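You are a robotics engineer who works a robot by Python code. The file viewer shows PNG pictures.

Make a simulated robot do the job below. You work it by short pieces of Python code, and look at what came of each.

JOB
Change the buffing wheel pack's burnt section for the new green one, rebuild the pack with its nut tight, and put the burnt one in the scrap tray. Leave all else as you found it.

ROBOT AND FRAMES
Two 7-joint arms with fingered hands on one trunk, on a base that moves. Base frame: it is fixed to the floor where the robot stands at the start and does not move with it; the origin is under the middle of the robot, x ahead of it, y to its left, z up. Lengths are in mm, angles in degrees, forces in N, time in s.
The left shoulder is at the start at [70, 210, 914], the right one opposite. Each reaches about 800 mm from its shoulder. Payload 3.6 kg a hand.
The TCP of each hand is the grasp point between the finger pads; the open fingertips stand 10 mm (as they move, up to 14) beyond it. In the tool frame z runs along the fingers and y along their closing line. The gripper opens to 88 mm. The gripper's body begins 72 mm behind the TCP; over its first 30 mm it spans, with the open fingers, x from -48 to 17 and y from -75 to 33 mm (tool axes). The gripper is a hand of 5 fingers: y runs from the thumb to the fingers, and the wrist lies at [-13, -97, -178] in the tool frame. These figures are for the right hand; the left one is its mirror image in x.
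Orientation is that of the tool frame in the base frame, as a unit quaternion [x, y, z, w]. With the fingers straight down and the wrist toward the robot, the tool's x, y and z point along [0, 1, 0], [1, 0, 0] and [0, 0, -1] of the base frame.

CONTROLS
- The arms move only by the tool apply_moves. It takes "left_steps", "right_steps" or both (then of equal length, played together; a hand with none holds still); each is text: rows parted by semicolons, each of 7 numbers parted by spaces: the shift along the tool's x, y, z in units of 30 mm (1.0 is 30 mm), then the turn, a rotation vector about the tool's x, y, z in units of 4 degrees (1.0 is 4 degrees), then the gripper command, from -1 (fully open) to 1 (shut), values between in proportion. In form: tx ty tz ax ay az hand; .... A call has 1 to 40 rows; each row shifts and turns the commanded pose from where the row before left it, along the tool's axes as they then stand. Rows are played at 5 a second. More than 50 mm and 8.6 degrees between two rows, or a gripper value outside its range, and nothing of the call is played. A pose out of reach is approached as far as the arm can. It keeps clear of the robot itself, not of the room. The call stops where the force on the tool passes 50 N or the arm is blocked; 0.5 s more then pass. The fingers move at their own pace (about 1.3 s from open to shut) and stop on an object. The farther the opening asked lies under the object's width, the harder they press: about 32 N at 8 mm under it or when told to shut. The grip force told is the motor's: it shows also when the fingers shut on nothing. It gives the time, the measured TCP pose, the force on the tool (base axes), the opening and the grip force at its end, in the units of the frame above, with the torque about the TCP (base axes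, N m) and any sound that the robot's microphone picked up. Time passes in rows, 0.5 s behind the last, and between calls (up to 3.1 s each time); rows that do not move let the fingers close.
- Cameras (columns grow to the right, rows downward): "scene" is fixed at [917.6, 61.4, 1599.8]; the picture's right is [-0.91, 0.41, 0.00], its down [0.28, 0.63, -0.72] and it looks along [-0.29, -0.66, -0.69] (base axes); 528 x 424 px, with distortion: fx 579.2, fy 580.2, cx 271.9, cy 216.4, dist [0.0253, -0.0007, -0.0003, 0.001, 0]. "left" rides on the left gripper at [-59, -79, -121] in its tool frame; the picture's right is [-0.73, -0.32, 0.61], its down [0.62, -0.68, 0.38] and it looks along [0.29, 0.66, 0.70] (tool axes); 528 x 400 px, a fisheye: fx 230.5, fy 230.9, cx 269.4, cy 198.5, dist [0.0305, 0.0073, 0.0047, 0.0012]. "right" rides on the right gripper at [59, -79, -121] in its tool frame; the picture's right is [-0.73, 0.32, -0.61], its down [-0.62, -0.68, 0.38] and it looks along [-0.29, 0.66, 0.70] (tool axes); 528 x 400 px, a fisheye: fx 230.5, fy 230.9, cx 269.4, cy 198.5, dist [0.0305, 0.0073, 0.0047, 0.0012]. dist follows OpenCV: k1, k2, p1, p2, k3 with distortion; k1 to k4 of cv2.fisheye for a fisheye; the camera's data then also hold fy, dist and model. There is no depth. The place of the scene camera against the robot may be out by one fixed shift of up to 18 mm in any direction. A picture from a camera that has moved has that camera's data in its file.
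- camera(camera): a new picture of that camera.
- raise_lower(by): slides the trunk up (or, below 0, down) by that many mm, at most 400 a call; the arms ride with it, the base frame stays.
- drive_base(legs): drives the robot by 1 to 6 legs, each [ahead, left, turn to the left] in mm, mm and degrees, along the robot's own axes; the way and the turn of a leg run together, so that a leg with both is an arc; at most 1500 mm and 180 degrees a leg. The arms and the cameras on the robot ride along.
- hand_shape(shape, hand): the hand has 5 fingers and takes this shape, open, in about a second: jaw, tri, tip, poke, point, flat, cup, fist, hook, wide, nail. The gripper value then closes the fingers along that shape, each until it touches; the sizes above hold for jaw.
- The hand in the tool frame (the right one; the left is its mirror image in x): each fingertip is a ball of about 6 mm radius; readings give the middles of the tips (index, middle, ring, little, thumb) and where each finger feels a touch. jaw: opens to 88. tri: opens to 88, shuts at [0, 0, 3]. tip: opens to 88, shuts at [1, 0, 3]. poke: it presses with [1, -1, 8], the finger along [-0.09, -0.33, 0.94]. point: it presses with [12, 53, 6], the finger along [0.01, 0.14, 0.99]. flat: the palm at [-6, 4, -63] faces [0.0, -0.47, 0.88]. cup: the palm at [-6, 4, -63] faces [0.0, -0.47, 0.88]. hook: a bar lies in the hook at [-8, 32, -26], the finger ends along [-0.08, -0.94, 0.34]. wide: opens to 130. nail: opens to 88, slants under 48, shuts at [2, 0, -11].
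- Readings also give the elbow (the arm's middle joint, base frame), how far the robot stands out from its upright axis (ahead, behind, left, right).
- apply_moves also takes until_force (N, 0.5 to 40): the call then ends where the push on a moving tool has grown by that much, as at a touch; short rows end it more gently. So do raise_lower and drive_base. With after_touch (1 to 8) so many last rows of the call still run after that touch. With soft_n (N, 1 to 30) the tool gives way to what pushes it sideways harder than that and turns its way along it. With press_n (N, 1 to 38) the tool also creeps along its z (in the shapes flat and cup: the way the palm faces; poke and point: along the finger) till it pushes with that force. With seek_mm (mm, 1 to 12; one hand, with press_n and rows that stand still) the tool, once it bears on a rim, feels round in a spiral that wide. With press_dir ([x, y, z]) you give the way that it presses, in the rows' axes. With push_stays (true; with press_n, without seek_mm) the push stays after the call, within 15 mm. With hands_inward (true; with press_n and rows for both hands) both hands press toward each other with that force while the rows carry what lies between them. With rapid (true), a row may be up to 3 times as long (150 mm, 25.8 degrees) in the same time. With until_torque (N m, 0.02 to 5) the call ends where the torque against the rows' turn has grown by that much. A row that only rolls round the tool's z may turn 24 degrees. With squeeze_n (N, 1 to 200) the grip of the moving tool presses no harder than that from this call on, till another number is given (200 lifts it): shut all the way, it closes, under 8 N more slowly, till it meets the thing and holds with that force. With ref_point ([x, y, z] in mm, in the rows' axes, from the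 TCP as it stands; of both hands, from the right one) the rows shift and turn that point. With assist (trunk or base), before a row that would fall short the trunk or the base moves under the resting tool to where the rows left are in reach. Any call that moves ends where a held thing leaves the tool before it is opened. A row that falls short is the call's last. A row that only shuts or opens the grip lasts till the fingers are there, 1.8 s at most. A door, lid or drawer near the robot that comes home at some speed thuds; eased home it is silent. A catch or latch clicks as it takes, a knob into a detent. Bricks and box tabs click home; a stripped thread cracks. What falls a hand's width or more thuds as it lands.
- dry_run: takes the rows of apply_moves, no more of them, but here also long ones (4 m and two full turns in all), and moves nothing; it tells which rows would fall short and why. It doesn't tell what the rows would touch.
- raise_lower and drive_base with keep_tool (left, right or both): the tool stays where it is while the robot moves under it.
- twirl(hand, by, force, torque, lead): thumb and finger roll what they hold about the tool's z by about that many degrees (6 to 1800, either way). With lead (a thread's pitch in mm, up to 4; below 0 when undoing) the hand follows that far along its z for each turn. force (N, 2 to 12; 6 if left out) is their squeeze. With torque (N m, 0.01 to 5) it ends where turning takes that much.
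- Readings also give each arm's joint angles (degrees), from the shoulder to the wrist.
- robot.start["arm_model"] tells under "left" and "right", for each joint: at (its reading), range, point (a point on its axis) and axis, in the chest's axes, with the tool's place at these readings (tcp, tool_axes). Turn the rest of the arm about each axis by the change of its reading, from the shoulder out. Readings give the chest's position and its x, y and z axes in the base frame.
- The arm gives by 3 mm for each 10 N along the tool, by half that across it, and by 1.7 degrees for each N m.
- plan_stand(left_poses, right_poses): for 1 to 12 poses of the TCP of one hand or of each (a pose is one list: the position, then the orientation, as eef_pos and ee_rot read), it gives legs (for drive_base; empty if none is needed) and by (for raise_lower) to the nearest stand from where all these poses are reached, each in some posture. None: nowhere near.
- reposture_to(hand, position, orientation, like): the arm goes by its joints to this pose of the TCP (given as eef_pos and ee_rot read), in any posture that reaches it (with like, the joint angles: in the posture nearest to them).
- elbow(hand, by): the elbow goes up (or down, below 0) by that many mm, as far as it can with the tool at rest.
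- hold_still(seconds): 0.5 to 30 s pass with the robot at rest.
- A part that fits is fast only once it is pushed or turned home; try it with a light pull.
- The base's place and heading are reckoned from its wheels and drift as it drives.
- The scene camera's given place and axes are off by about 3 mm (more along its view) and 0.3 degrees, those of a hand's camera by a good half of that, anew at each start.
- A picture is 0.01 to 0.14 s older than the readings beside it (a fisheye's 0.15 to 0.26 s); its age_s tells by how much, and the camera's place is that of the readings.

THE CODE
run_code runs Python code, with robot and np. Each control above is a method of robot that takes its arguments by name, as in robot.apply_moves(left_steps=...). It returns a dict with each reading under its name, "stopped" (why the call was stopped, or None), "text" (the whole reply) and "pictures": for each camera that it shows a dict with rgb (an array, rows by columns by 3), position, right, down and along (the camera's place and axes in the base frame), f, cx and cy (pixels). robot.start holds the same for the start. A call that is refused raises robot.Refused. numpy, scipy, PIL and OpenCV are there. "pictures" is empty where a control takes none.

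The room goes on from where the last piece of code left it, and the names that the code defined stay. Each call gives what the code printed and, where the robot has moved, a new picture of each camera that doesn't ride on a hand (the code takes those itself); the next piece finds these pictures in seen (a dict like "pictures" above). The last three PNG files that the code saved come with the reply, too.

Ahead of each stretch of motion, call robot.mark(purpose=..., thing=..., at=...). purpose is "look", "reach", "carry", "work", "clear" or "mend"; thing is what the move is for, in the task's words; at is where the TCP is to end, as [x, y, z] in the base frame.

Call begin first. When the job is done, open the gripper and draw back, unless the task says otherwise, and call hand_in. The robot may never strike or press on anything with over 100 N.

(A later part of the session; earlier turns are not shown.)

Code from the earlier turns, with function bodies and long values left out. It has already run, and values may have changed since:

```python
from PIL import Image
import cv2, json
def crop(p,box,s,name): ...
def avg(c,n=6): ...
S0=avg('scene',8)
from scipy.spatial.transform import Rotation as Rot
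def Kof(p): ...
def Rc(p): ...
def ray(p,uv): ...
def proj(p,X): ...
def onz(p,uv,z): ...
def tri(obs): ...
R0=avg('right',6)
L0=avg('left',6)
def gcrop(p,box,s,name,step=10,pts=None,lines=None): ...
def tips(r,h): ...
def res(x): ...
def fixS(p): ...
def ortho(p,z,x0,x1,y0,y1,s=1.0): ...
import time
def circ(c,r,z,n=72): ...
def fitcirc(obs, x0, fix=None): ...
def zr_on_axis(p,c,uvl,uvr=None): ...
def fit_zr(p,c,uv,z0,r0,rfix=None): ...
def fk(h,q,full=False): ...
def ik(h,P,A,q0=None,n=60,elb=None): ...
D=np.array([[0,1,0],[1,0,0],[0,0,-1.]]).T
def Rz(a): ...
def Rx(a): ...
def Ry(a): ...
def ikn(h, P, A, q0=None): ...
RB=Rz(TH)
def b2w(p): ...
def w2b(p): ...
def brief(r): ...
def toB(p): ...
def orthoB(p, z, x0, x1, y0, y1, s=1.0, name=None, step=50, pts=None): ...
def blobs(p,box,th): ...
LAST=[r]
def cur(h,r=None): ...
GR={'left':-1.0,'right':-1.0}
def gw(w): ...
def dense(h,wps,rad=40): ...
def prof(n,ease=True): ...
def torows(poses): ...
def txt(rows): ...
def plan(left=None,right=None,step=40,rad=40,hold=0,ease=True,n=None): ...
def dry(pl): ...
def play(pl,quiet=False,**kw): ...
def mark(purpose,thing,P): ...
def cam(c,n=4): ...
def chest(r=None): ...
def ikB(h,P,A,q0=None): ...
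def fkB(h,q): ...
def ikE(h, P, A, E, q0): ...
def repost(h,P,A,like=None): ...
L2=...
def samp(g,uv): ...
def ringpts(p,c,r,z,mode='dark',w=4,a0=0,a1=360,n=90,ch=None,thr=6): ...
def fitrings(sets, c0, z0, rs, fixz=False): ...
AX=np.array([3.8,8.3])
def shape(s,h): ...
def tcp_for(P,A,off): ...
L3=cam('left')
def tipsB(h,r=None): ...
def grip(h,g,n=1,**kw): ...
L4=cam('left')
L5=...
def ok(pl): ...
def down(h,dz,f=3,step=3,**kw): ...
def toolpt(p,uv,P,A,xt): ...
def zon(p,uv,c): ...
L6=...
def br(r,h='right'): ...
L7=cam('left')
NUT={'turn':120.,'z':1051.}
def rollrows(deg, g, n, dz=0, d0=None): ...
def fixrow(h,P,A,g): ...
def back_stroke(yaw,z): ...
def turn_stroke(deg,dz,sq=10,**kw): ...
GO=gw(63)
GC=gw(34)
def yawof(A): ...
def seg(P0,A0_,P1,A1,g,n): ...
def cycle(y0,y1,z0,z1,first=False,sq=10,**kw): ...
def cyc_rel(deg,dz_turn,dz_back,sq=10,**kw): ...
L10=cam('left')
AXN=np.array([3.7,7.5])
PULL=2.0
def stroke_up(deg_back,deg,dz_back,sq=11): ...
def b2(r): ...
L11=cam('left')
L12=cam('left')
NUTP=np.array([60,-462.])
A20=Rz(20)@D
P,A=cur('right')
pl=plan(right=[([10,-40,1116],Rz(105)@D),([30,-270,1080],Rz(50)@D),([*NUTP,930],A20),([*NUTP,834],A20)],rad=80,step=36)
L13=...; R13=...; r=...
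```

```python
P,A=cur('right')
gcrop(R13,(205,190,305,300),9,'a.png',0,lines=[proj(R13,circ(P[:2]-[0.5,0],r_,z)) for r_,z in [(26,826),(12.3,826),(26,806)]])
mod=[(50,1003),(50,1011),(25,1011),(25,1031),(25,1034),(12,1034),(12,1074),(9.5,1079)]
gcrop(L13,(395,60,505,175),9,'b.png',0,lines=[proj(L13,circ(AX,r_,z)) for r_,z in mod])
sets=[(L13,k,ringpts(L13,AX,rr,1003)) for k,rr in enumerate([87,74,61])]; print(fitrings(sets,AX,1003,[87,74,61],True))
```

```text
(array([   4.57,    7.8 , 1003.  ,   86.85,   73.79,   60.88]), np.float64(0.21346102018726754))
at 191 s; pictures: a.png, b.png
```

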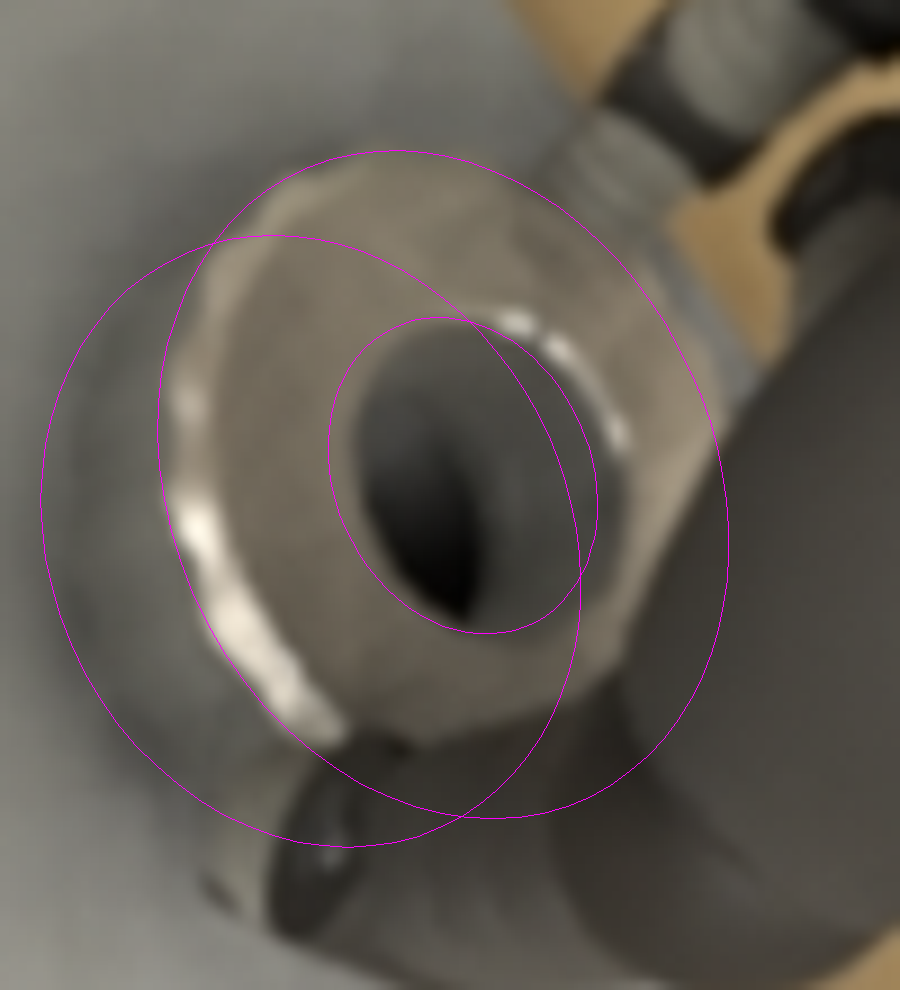

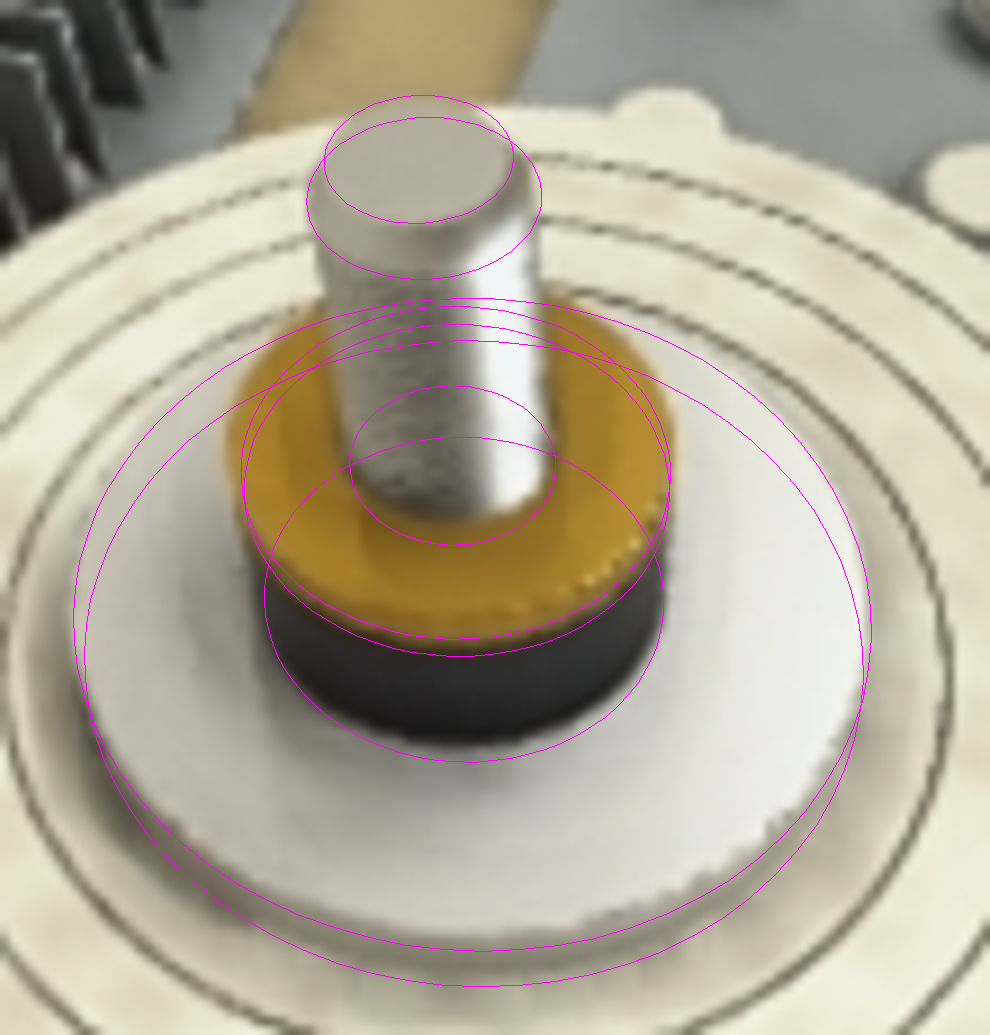

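```python
NUT_POSE=cur('right'); P,A=NUT_POSE
mark('clear','nut',P+[0,0,80])
r=play({'right':[[0,0,1.2/30,0,0,0,GC],[0]*6+[gw(68)]]},quiet=True)
def Aroll(yaw,roll,h='right'):
    # roll>0: wrist leans outward (away from the other hand)
    return Rz(yaw)@Rx(roll if h=='right' else -roll)@D
AC=Aroll(35,8); print(AC@[0,0,-100])
pl=plan(right=[(P+[0,0,90],A),([20,-280,1070],Aroll(28,4)),([5,-100,1110],AC),([*AXN,1104],AC)],rad=70)
if ok(pl):
    mark('reach','collar',[*AXN,1026])
    r=play(pl,quiet=True); shape('tri','right')
    Pc=tcp_for([*AXN,1023.5],AC,[0,0,3])
    r=play(plan(right=[([*Pc[:2],1050],AC,gw(70))],step=22),quiet=True)
    r=play(plan(right=[(Pc,AC,gw(68))],step=5,ease=False),until_force=4,quiet=True); br(r)
    L14=cam('left'); gcrop(L14,(370,20,510,170),7,'b.png',10); R14=cam('right'); crop(R14,(130,130,370,370),4,'a.png')
```

```text
[  7.98 -11.4   99.03]
[[7.0, 48.4, 3.1], [-8.4, 43.9, 3.8], [-21.2, -5.6, -46.8], [-30.0, -7.0, -51.5], [0.5, -50.6, 0.2]] 80.0
t 201.6 right P [   5.8    7.7 1026.5] rot [35.3 -0.3  7.8] F [-0.3  0.5  0.3] T [0.02 0.01 0.01] w 68.5 gf 0.1 q [  86    7 -106   94   51  -50   73] elb [ -88. -360. 1285.] touch None heard None stop None
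at 202 s; pictures: scene, b.png, a.png
```

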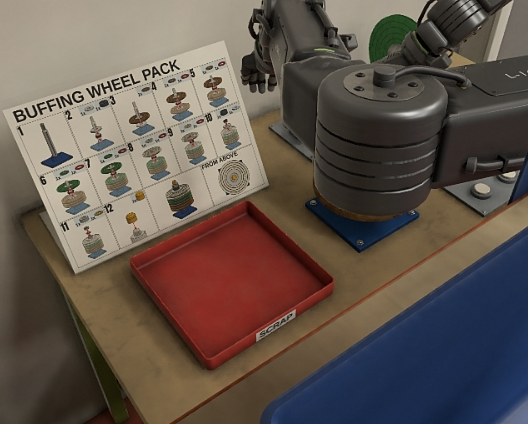

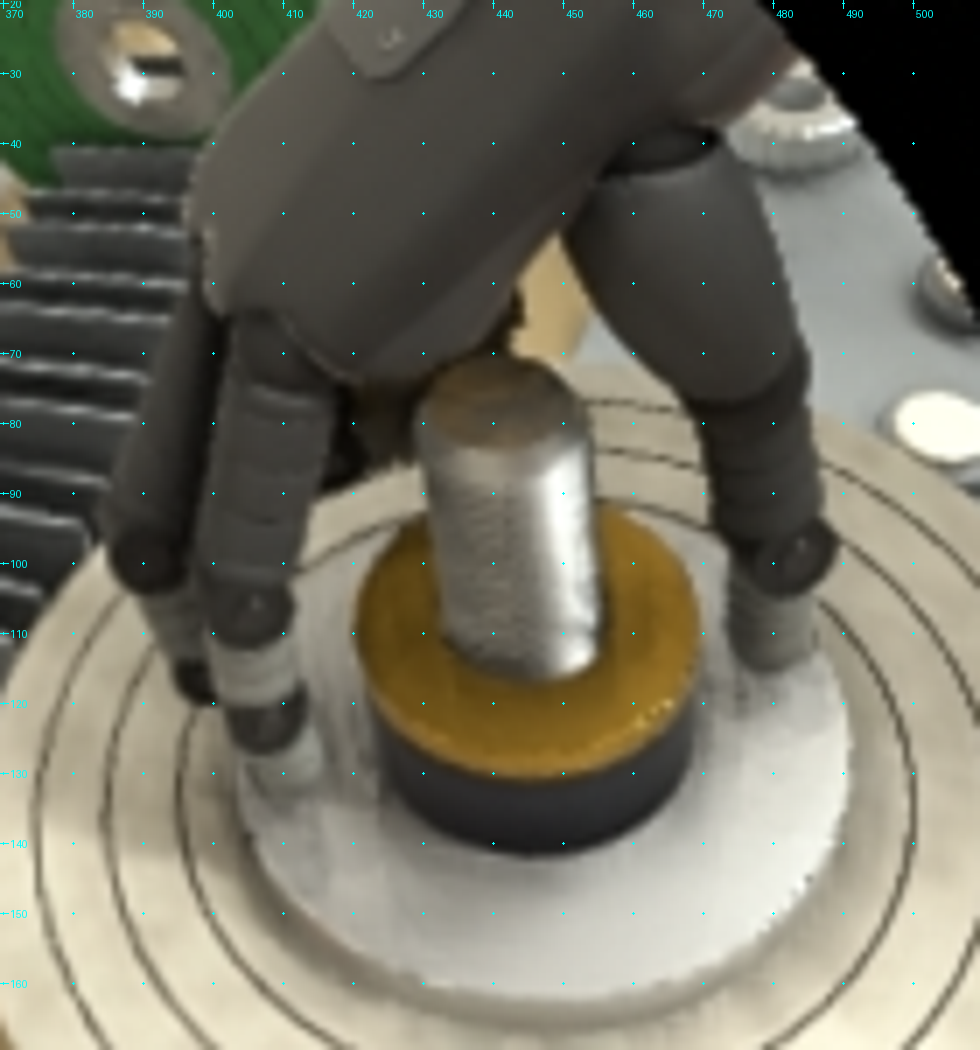

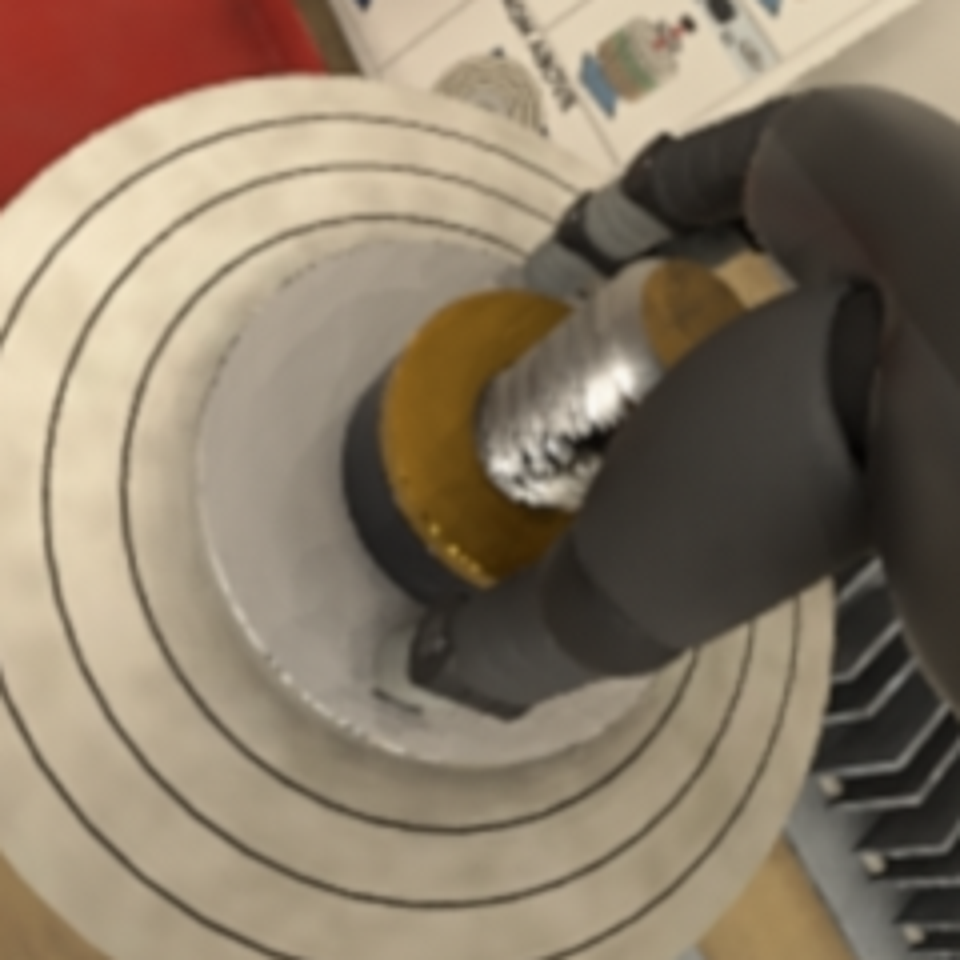

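```python
r=grip('right',GC,squeeze_n=14,quiet=True); br(r); print(r['right_fingertips'])
import re
def cmdtips(h):
    r0=robot.dry_run(**{h+'_steps':'0 0 0 0 0 0 %.3f'%GR[h]})
    s=r0['text'].split('(base frame):')[1].split('\n')[0]; return w2b(np.array(json.loads(s)))
for h in ['right','left']:
    d=cmdtips(h)-tipsB(h); print(h,cur(h)[0],d.mean(0),d.std(0))
r0=robot.dry_run(right_steps='0 0 0 0 0 0 0'); print({k:v for k,v in r0.items() if k!='pictures'})
```

```text
t 203.0 right P [   5.6    7.6 1026.5] rot [35.3 -0.3  7.7] F [-0.2 -0.2 -0. ] T [0.04 0.03 0.01] w 43.4 gf 13.9 q [  86    7 -106   94   51  -50   73] elb [ -88. -360. 1285.] touch [[5.7, 24.9, 2.9], [-7.1, 23.9, 2.9], None, None, [0.2, -26.5, 2.7]] heard None stop None
[[7.1, 27.9, 2.9], [-8.9, 28.3, 3.5], [-21.0, -6.4, -49.5], [-30.1, -6.7, -54.5], [-0.1, -30.8, 3.4]]
right [   5.58    7.56 1026.5 ] [-1.59  0.01  0.43] [0.45 0.29 0.34]
left [  26.65  200.82 1112.5 ] [-0.05 -1.92  0.14] [0.34 0.14 0.37]
{'stopped': None, 'text': 'every row is in reach\nright fingertips at the last pose, as now bent (base frame): [[457.0, -636.0, 1025.0], [447.0, -647.0, 1023.0], [408.0, -639.0, 1073.0], [401.0, -646.0, 1077.0], [409.0, -602.0, 1023.0]]', 'every row is in reach': '', 'right fingertips at the last pose, as now bent (base frame)': [[457.0, -636.0, 1025.0], [447.0, -647.0, 1023.0], [408.0, -639.0, 1073.0], [401.0, -646.0, 1077.0], [409.0, -602.0, 1023.0]]}
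at 203 s; pictures: scene
```

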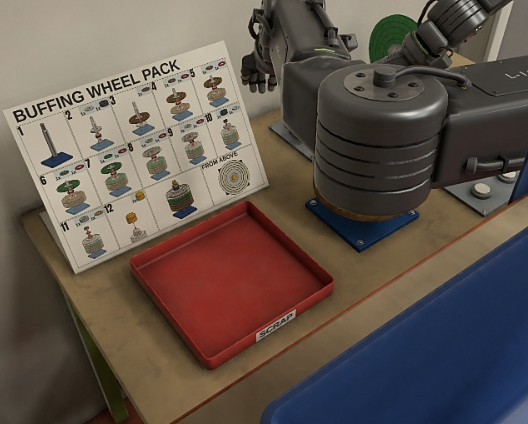

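```python
ps=[L2,L3,L4,L5,L6,L7,L10,L11,L13,L14]
mp=np.mean([p['position'] for p in ps],0); mR=Rot.from_matrix([Rc(p) for p in ps]).mean().as_matrix()
a=[];b=[]
for p in ps:
    q=dict(p); q['position']=mp; q['right'],q['down'],q['along']=mR
    pts=[ringpts(p,AX,rr,1003,a0=20,a1=200) for rr in [87,74,61]]
    a.append(fitrings([(p,k,pts[k]) for k in range(3)],AX,1003,[87,74,61],True)[0]); b.append(fitrings([(q,k,pts[k]) for k in range(3)],AX,1003,[87,74,61],True)[0])
    print(p['position'],a[-1][[0,1,3]],b[-1][[0,1,3]])
print(np.mean(a,0),np.std(a,0),np.std(b,0))
```

```text
[ -67.5  173.4 1230.8] [ 3.47  8.82 86.34] [ 4.06  7.5  86.8 ]
[ -67.41  172.87 1230.8 ] [ 3.35  8.7  86.33] [ 3.9   7.87 86.79]
[ -67.51  172.89 1230.8 ] [ 3.49  8.71 86.37] [ 4.09  7.89 86.83]
[ -67.45  171.34 1233.6 ] [ 4.51  7.26 87.22] [ 4.21  9.32 86.72]
[ -68.13  173.34 1233.1 ] [ 3.64  7.77 87.13] [ 3.93  7.96 86.73]
[ -68.02  172.9  1233.6 ] [ 4.43  6.65 87.2 ] [ 4.32  7.82 86.58]
[ -66.46  173.48 1232.3 ] [ 4.66  8.88 86.76] [ 4.21  7.73 86.8 ]
[ -66.19  173.31 1232.1 ] [ 4.43  8.6  86.76] [ 3.84  7.39 86.9 ]
[ -66.89  171.52 1232.4 ] [ 4.56  7.67 86.87] [ 4.    8.7  86.82]
[ -67.12  171.88 1232.1 ] [ 4.02  7.07 86.75] [ 3.99  7.93 86.77]
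[   4.06    8.01 1003.     86.77   73.83   60.83] [0.49 0.79 0.   0.33 0.27 0.23] [0.15 0.55 0.   0.08 0.07 0.05]
at 203 s; pictures: none, as the robot has not moved
```

```python
def meas(h,r=None):
    r=r or LAST[0]
    return w2b(r[h+'_eef_pos']), RB.T@Rot.from_quat(r[h+'_ee_rot']).as_matrix()
def blend(A,B,k): return A@Rot.from_rotvec(k*Rot.from_matrix(A.T@B).as_rotvec()).as_matrix()
CMD={}
def sync(h,pred=None,k=0.5):
    Pm,Am=meas(h)
    A=Am if pred is None or np.degrees(Rot.from_matrix(pred[1].T@Am).magnitude())>1.5 else blend(pred[1],Am,0.2)
    P=(cmdtips(h)-np.array(LAST[0][h+'_fingertips'])@A.T).mean(0)
    if pred is not None and np.linalg.norm(pred[0]-P)<1.2: P=pred[0]+k*(P-pred[0])
    CMD[h]=(P,A)
def cur(h,r=None):
    return (CMD[h][0].copy(),CMD[h][1].copy()) if r is None else meas(h,r)
def compose(P,A,rows):
    for w in rows: P=P+A@np.array(w[:3])*30; A=A@Rot.from_rotvec(np.radians(np.array(w[3:6])*4)).as_matrix()
    return P,A
def play(pl,quiet=True,**kw):
    r=robot.apply_moves(**{h+'_steps':txt(v) for h,v in pl.items()},**kw); LAST[0]=r
    for h,v in pl.items():
        GR[h]=v[-1][6]; sync(h,compose(*CMD[h],v))
    if not quiet: brief(r)
    return r
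def br(r,h='right'):
    Pm,A=meas(h,r)
    print('t',r['time_s'],h,'cmd',CMD[h][0].round(1),'meas',Pm.round(1),'rot',Rot.from_matrix(A@D.T).as_euler('ZYX',degrees=True).round(1),'F',(np.array(r.get(h+'_mean force',r[h+'_wrist_force']))@RB).round(1),'T',(np.array(r[h+'_torque'])@RB).round(2),'w',r[h+'_grip_width'],'gf',r[h+'_grip_force'],'q',np.round(r[h+'_joint angles']).astype(int),'elb',w2b(r[h+'_elbow']).round(),'touch',r.get(h+'_touch'),'heard',r.get('heard'),'stop',r['stopped'])
MOUNT={}
for h in ['left','right']:
    rr=robot.camera(camera=h); p=toB(rr['pictures'][h]); Pm,Am=meas(h,rr) if h+'_eef_pos' in rr else meas(h)
    MOUNT[h]=(Am.T@(p['position']-Pm),Rc(p)@Am); print(h,MOUNT[h])
def campose(p,h,P,A):
    q=dict(p); q['position']=P+A@MOUNT[h][0]; q['right'],q['down'],q['along']=MOUNT[h][1]@A.T; q['hand']=(P.copy(),A.copy()); return q
def cam(c,n=4,cmd=True):
    p=avg(c,n)
    if c=='scene': return toB(fixS(p))
    p=toB(p); p['hand']=meas(c); p['tips']=np.array(LAST[0][c+'_fingertips'])
    return campose(p,c,*CMD[c]) if cmd else p
sync('right',(meas('right')[0],AC)); sync('left',(meas('left')[0],Rz(-19.8)@D)); print(CMD)
COLP=np.array([150,-195.])
P,A=cur('right'); COL_PICK=(P,A)
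mark('carry','collar',[*COLP,816])
r=play(plan(right=[([*P[:2],1104],A)],step=9),until_force=9); br(r)
L15=cam('left'); gcrop(L15,(370,0,510,170),6,'b.png',10)
```

```text
left (array([ -58.94,  -78.37, -119.76]), array([[-0.73, -0.32,  0.61],
       [ 0.62, -0.68,  0.38],
       [ 0.29,  0.66,  0.7 ]]))
right (array([  59.58,  -79.81, -121.61]), array([[-0.73,  0.32, -0.61],
       [-0.62, -0.68,  0.38],
       [-0.29,  0.66,  0.7 ]]))
{'right': (array([   3.93,    7.64, 1027.  ]), array([[-0.57,  0.82, -0.08],
       [ 0.81,  0.57,  0.11],
       [ 0.14,  0.  , -0.99]])), 'left': (array([  26.6 ,  198.9 , 1112.69]), array([[ 0.34,  0.94,  0.  ],
       [ 0.94, -0.34, -0.  ],
       [ 0.  ,  0.  , -1.  ]]))}
t 206.8 right cmd [   3.9    7.6 1104.1] meas [   3.9    6.8 1102.7] rot [35.3 -0.3  7.7] F [-1.7 -0.2 -2.7] T [ 0.02 -0.01  0.  ] w 43.3 gf 13.5 q [  94    8 -100   98   60  -55   70] elb [ -87. -370. 1328.] touch [[5.6, 24.3, 2.6], [-7.0, 24.1, 2.9], None, None, [0.4, -25.5, 2.8]] heard None stop None
at 207 s; pictures: scene, b.png
```

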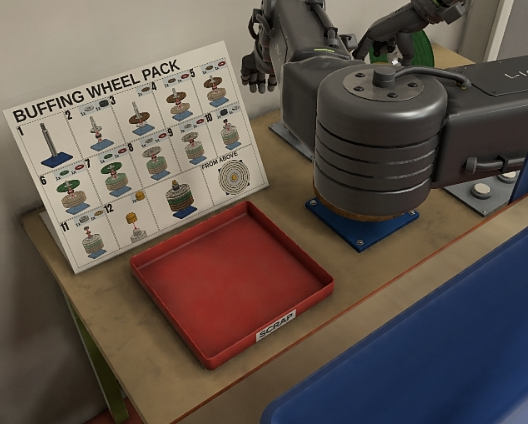

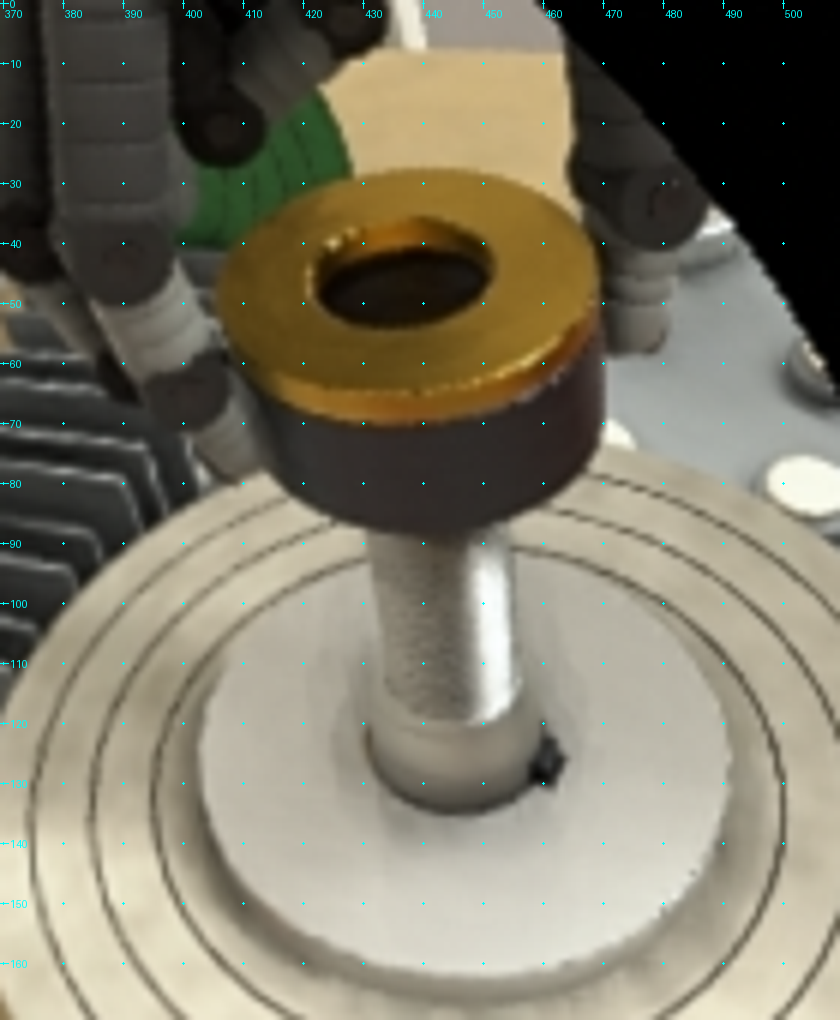

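```python
MS={'left':[],'right':[]}
for h,p in (('left',P_) for P_ in [L0]): pass
for h,p in (('left',L0),('right',R0)):
    Am=Rot.from_quat(robot.start[h+'_ee_rot']).as_matrix(); MS[h].append((Am.T@(p['position']-robot.start[h+'_eef_pos']),Rc(p)@Am)); MS[h].append(MOUNT[h])
def updmount():
    Mx=np.diag([-1,1,1.]); Fl=np.diag([-1,1,1.])
    o=[a for a,b in MS['right']]+[Mx@a for a,b in MS['left']]; Rr=[b for a,b in MS['right']]+[np.diag([1,1,1.])@Fl@b@Mx for a,b in MS['left']]
    o=(np.sum(o,0)+4*np.array([59,-79,-121.]))/(len(o)+4); Rm=Rot.from_matrix(Rr).mean().as_matrix()
    MOUNT['right']=(o,Rm); MOUNT['left']=(Mx@o,Fl@Rm@Mx)
    return o,[np.degrees(Rot.from_matrix(b@Rm.T).magnitude()).round(2) for b in Rr]
print(MS['left'][0],MS['right'][0]); print(updmount(),MOUNT)
ACp=Aroll(20,8)
pl=plan(right=[([30,-60,1108],Aroll(32,8)),([140,-190,1070],Aroll(22,8)),([*COLP,950],ACp),([*COLP,826],ACp)],rad=60,step=30)
if ok(pl):
    r=play(pl); br(r)
    r=down('right',20,f=4); br(r)
    R16=cam('right'); crop(R16,(0,0,528,400),2.2,'a.png'); gcrop(R13,(310,20,380,80),14,'b.png',10); gcrop(S0,(380,38,416,78),20,'c.png',10)
```

```text
(array([ -60.32,  -77.33, -120.3 ]), array([[-0.73, -0.32,  0.61],
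       [ 0.62, -0.68,  0.38],
       [ 0.29,  0.66,  0.7 ]])) (array([  57.5,  -80.4, -122.4]), array([[-0.73,  0.32, -0.61],
       [-0.62, -0.68,  0.38],
       [-0.29,  0.66,  0.7 ]]))
(array([  59.04,  -78.99, -121.01]), [np.float64(0.08), np.float64(0.15), np.float64(0.19), np.float64(0.06)]) {'left': (array([ -59.04,  -78.99, -121.01]), array([[-0.73, -0.32,  0.61],
       [ 0.62, -0.68,  0.38],
       [ 0.29,  0.66,  0.7 ]])), 'right': (array([  59.04,  -78.99, -121.01]), array([[-0.73,  0.32, -0.61],
       [-0.62, -0.68,  0.38],
       [-0.29,  0.66,  0.7 ]]))}
t 211.8 right cmd [ 151.9 -193.7  826. ] meas [ 151.5 -192.9  824.4] rot [20.2 -0.1  8.1] F [-0.1  0.2 -2.6] T [-0.   -0.02  0.01] w 43.2 gf 13.9 q [  64   14 -109   48   64  -18   42] elb [-126. -399. 1169.] touch [[7.4, 24.0, 3.1], [-6.3, 24.2, 2.7], None, None, [-0.3, -26.6, 3.2]] heard None stop None
t 213.4 right cmd [ 151.8 -194.   816.1] meas [ 151.2 -193.2  816. ] rot [20.4 -0.3  8.2] F [-2.9 -0.8 -0.3] T [ 0.01 -0.02  0.  ] w 43.1 gf 13.9 q [  63   12 -111   44   70  -16   38] elb [-129. -389. 1168.] touch [[6.1, 24.8, 2.7], [-8.2, 25.0, 3.9], None, None, [1.0, -26.9, 3.3]] heard None stop stopped in row 6 (right hand): the force on the tool changed by as much as was asked; the commanded pose now lies on the row's line, as far along as the tool got
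at 213 s; pictures: scene, a.png, b.png, c.png
```

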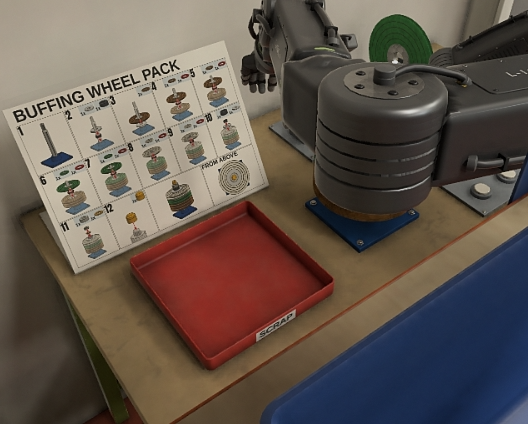

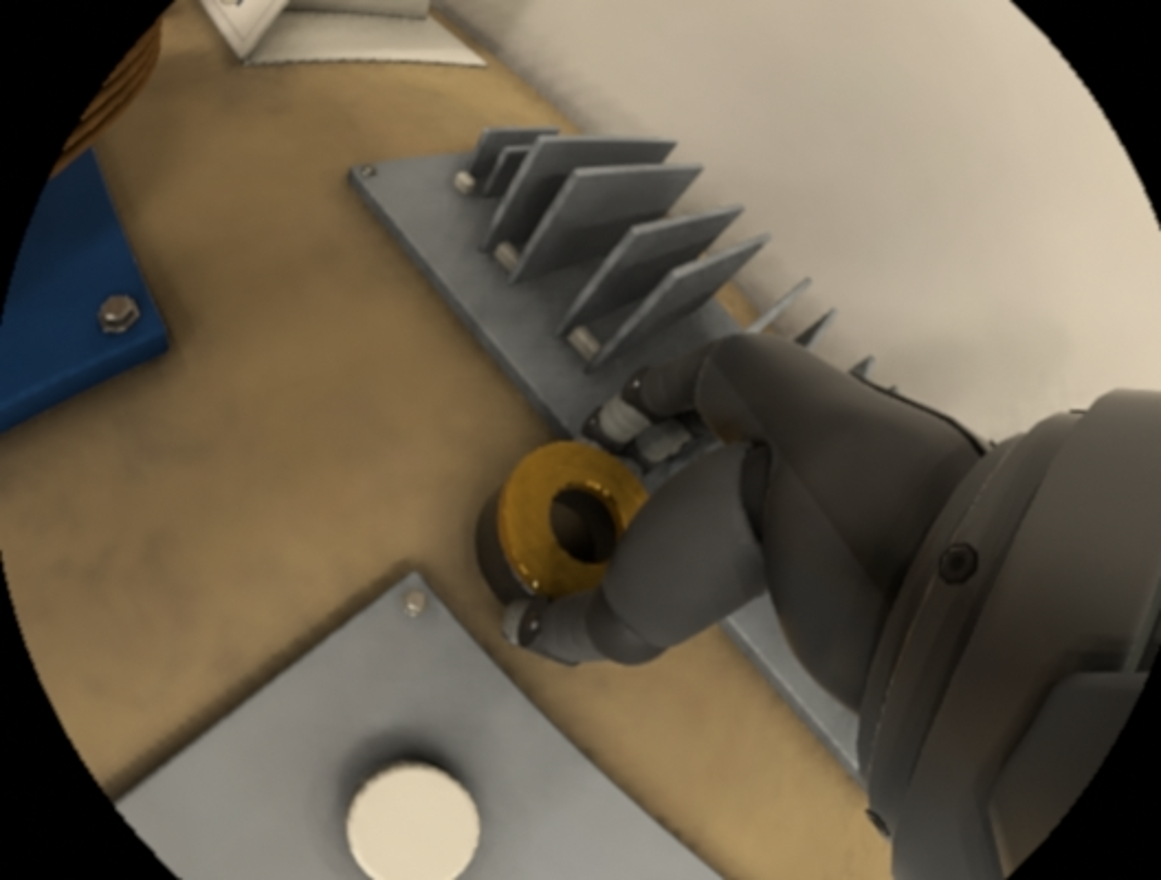

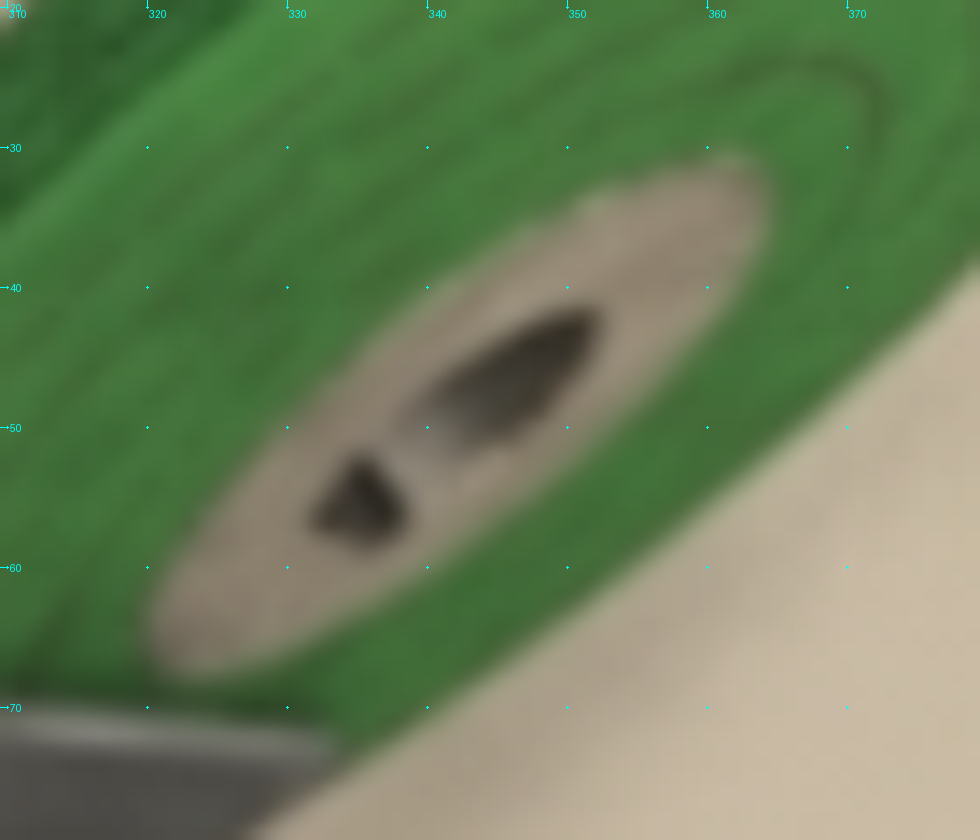

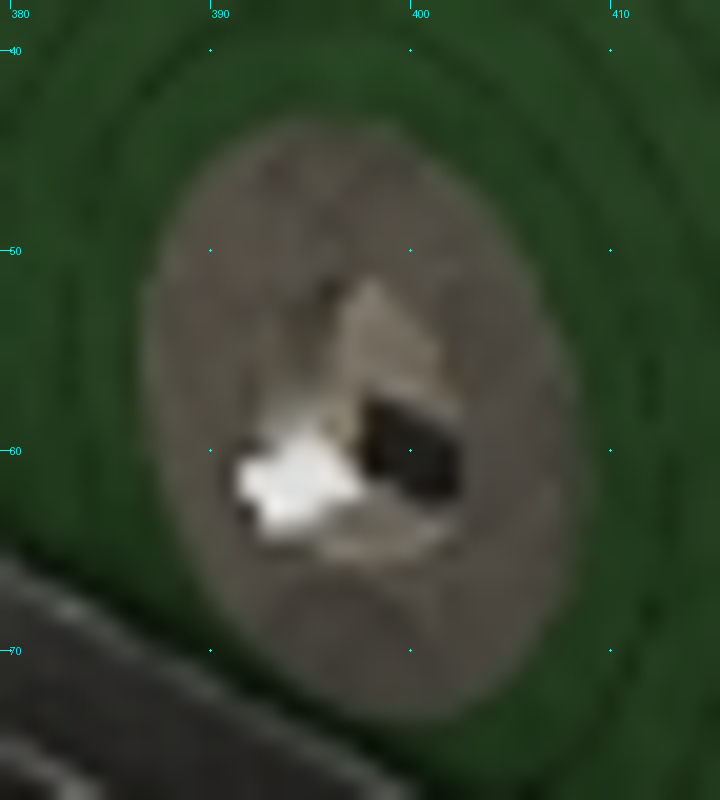

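```python
def tipsdry(h,row):
    r0=robot.dry_run(**{h+'_steps':row+' 0 0 0 %.3f'%GR[h]})
    return w2b(np.array(json.loads(r0['text'].split('(base frame):')[1].split('\n')[0])))
def cmdpose(h):
    t0=tipsdry(h,'0 0 0'); ex=(tipsdry(h,'50 0 0')-t0).mean(0); ey=(tipsdry(h,'0 50 0')-t0).mean(0)
    M=np.c_[ex,ey,np.cross(ex,ey)/1500]/1500; U,_,V=np.linalg.svd(M); A=U@V
    return (t0-np.array(LAST[0][h+'_fingertips'])@A.T).mean(0),A
for h in ['left','right']:
    t=time.time(); P,A=cmdpose(h); print(h,P,Rot.from_matrix(A@D.T).as_euler('ZYX',degrees=True),Rot.from_matrix(CMD[h][1]@D.T).as_euler('ZYX',degrees=True),time.time()-t)
def sync(h,pred=None,k=0.5):
    P,A=cmdpose(h)
    if pred is not None and np.linalg.norm(pred[0]-P)<0.9: P=pred[0]+k*(P-pred[0])
    CMD[h]=(P,A)
sync('left'); sync('right')
COL_POSE=cur('right')
AX=np.array([4.0,7.8]); ROLL=10; PARK=np.array([-80,-262.])
def rim(c,z,off=93.6,yaw=0):
    out={}
    for h,sg in (('left',1),('right',-1)):
        A=Aroll(yaw,ROLL,h); tip=np.array([*c,z])+Rz(yaw)@[0,sg*off,0]; out[h]=(tip-A@[0,-0.3,1.5],A)
    return out
for c,z in [(AX,996),(AX,1098),(PARK,1098),(PARK,823)]:
    g=rim(c,z); print(c,z,[ikB(h,*g[h],LAST[0][h+'_joint angles']) for h in g])
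P,A=cur('right')
W={h:[rim(AX,1040,104)[h],rim(AX,996,100)[h],rim(AX,996)[h],rim(AX,1098)[h],rim((-60,-200),1098)[h],rim(PARK,1020)[h],rim(PARK,823)[h]] for h in ['left','right']}
def longrows(h,wps):
    return torows([(*cur(h),GR[h])]+[(w[0],w[1],GR[h]) for w in wps])
Wr=[(P+[0,0,100],A),([90,-160,1045],Aroll(10,10))]+W['right']; Wl=[cur('left')]*2+W['left']
print(robot.dry_run(left_steps=txt(longrows('left',Wl)),right_steps=txt(longrows('right',Wr)))['text'])
```

```text
left [  26.61  198.91 1112.56] [-19.82  -0.22   0.11] [-19.8   -0.02   0.  ] 1.9072558879852295
right [ 151.83 -193.98  816.13] [20.25 -0.3   8.12] [20.11 -0.07  8.05] 1.946512222290039
[4.  7.8] 996 [(array([ 61.,  70., -85., 120.,  39., -49.,  70.]), np.float64(0.0), 24, array([-288.,  347., 1251.])), (array([  80.,   16., -107.,  107.,   35.,  -73.,  110.]), np.float64(0.0), 8, array([ -98., -409., 1257.]))]
[4.  7.8] 1098 [(array([ 80.,  74., -88., 127.,  56., -58.,  64.]), np.float64(0.0), 17, array([-294.,  356., 1296.])), (array([ 104.,   15., -111.,  113.,   55.,  -68.,  114.]), np.float64(0.0), 13, array([ -97., -403., 1376.]))]
[ -80. -262.] 1098 [(array([ 111.,   15., -117.,  132.,   53.,  -72.,  130.]), np.float64(0.0), 9, array([-114.,  125., 1412.])), (array([ 72.,  82., -82., 144.,  47., -65.,  78.]), np.float64(28.0), 0, array([-323., -652., 1298.]))]
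[ -80. -262.] 823 [(array([ 28.,  21., -82.,  99.,  -5., -69.,  89.]), np.float64(0.0), 12, array([-259.,  150., 1053.])), (array([ 20.,  59., -72., 111.,  -1., -42.,  88.]), np.float64(0.0), 33, array([-322., -602., 1150.]))]
every row is in reach
left fingertips at the last pose, as now bent (base frame): [[247.0, -629.0, 824.0], [261.0, -627.0, 820.0], [275.0, -623.0, 821.0], [289.0, -618.0, 834.0], [231.0, -531.0, 824.0]]
right fingertips at the last pose, as now bent (base frame): [[72.0, -645.0, 823.0], [57.0, -648.0, 820.0], [28.0, -623.0, 875.0], [18.0, -624.0, 878.0], [53.0, -589.0, 822.0]]
at 213 s; pictures: scene
```

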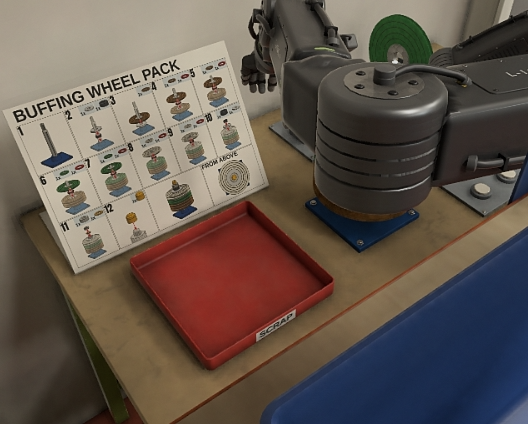

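```python
P,A=cur('right')
mark('clear','collar',P+[0,0,100])
r=grip('right',gw(58))
g=rim(AX,1036,104)
pl=plan(right=[(P+[0,0,130],A),([95,-165,1040],Aroll(10,10)),(*g['right'],gw(70))],left=[(*g['left'],-1)],rad=70)
if ok(pl):
    mark('reach','white section',g['right'][0])
    r=play(pl); shape('tip','right'); shape('tip','left'); sync('left',CMD['left']); sync('right',CMD['right']); br(LAST[0]); br(LAST[0],'left')
    R17=cam('right'); L17=cam('left'); crop(R17,(0,0,528,400),2.2,'a.png'); crop(L17,(0,0,528,400),2.2,'b.png')
```

```text
[[1.7, 48.0, 2.9], [-8.2, -2.5, -37.3], [-19.4, -6.1, -48.1], [-30.7, -7.1, -52.7], [-0.1, -49.9, 1.2]] 81.3
[[-0.3, 48.9, 2.2], [7.6, -2.5, -39.1], [20.7, -5.5, -43.3], [30.9, -8.5, -47.7], [0.1, -49.3, 0.7]] 88.1
t 220.5 right cmd [   4.2  -96.7 1037.6] meas [   5.7  -96.  1037.4] rot [ 0.2 -0.3  9.9] F [ 0.1 -0.1  0. ] T [ 0.01  0.01 -0.01] w 80.5 gf 0.0 q [  86   19 -105  112   40  -75  109] elb [ -98. -425. 1289.] touch None heard None stop None
t 220.5 left cmd [   4.2  112.1 1037.9] meas [   3.2  112.  1038.4] rot [ 0.1  0.1 -9.9] F [ 0.1 -0.2 -1. ] T [ 0.01 -0.03  0.03] w 88.1 gf 0.1 q [  96   72 -118  123   45  -45   74] elb [-286.  351. 1313.] touch None heard None stop None
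at 221 s; pictures: scene, a.png, b.png
```

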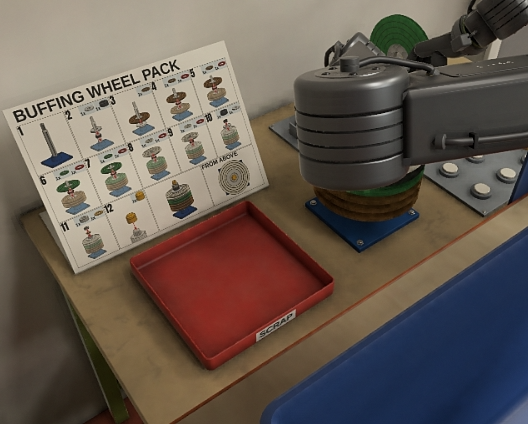

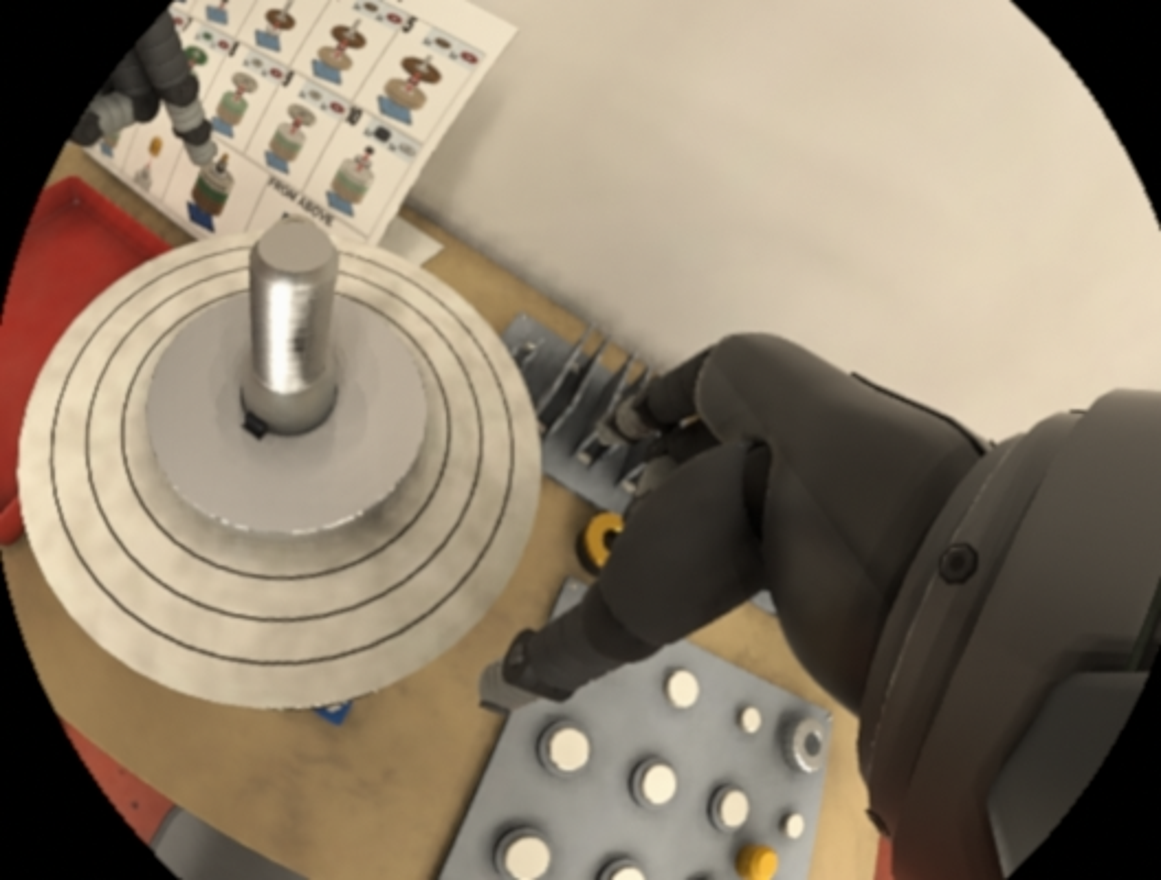

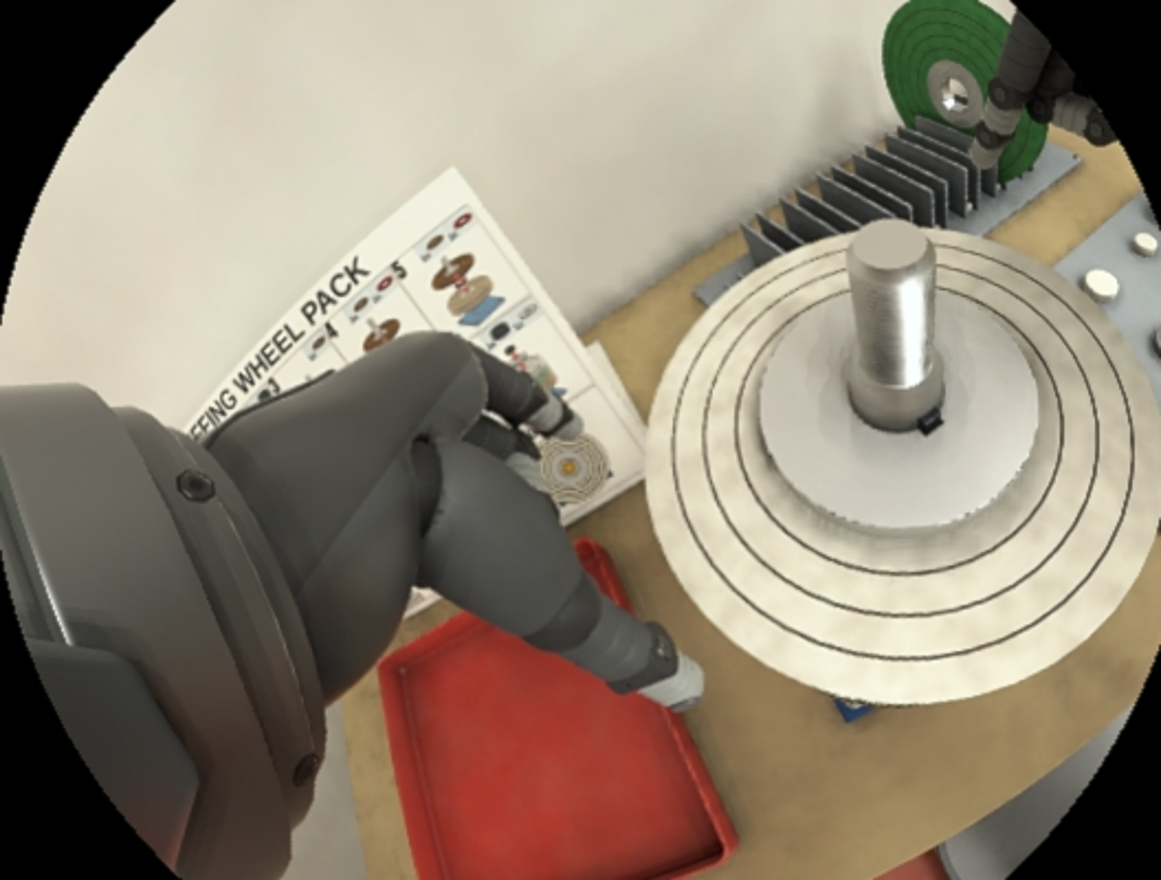

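```python
RS=[87,74,61]
def discfit(ps,c,z,fixz=False,**kw):
    sets=[(p,k,ringpts(p,c,rr,z,**kw)) for p in ps for k,rr in enumerate(RS)]
    sets=[s_ for s_ in sets if len(s_[2])>3]
    x,e=fitrings(sets,c,z,RS,fixz); return x,e,sets
for ps in ([R17,L17],[R17],[L17]):
    print(discfit(ps,AX,1003,len(ps)==1)[:2])
a=orthoB(R17,1013,-40,45,-35,50,8,step=10); b=orthoB(L17,1013,-40,45,-35,50,8,step=10)
im=Image.new('RGB',(1360,680)); im.paste(b,(0,0)); im.paste(a,(680,0)); im.save('a.png')
a=gcrop(R17,(95,140,165,215),9,'b.png',10); b=gcrop(L17,(375,140,445,215),9,'b.png',10)
im=Image.new('RGB',(1260,675)); im.paste(b,(0,0)); im.paste(a,(630,0)); im.save('b.png')
```

```text
(array([   2.15,    7.57, 1005.56,   85.64,   72.85,   60.02]), np.float64(0.4959024810825383))
(array([   2.58,    8.55, 1003.  ,   86.83,   73.9 ,   60.86]), np.float64(0.13137688191275743))
(array([   4.2 ,    6.43, 1003.  ,   87.2 ,   74.15,   61.11]), np.float64(0.12558665345285647))
at 221 s; pictures: a.png, b.png
```

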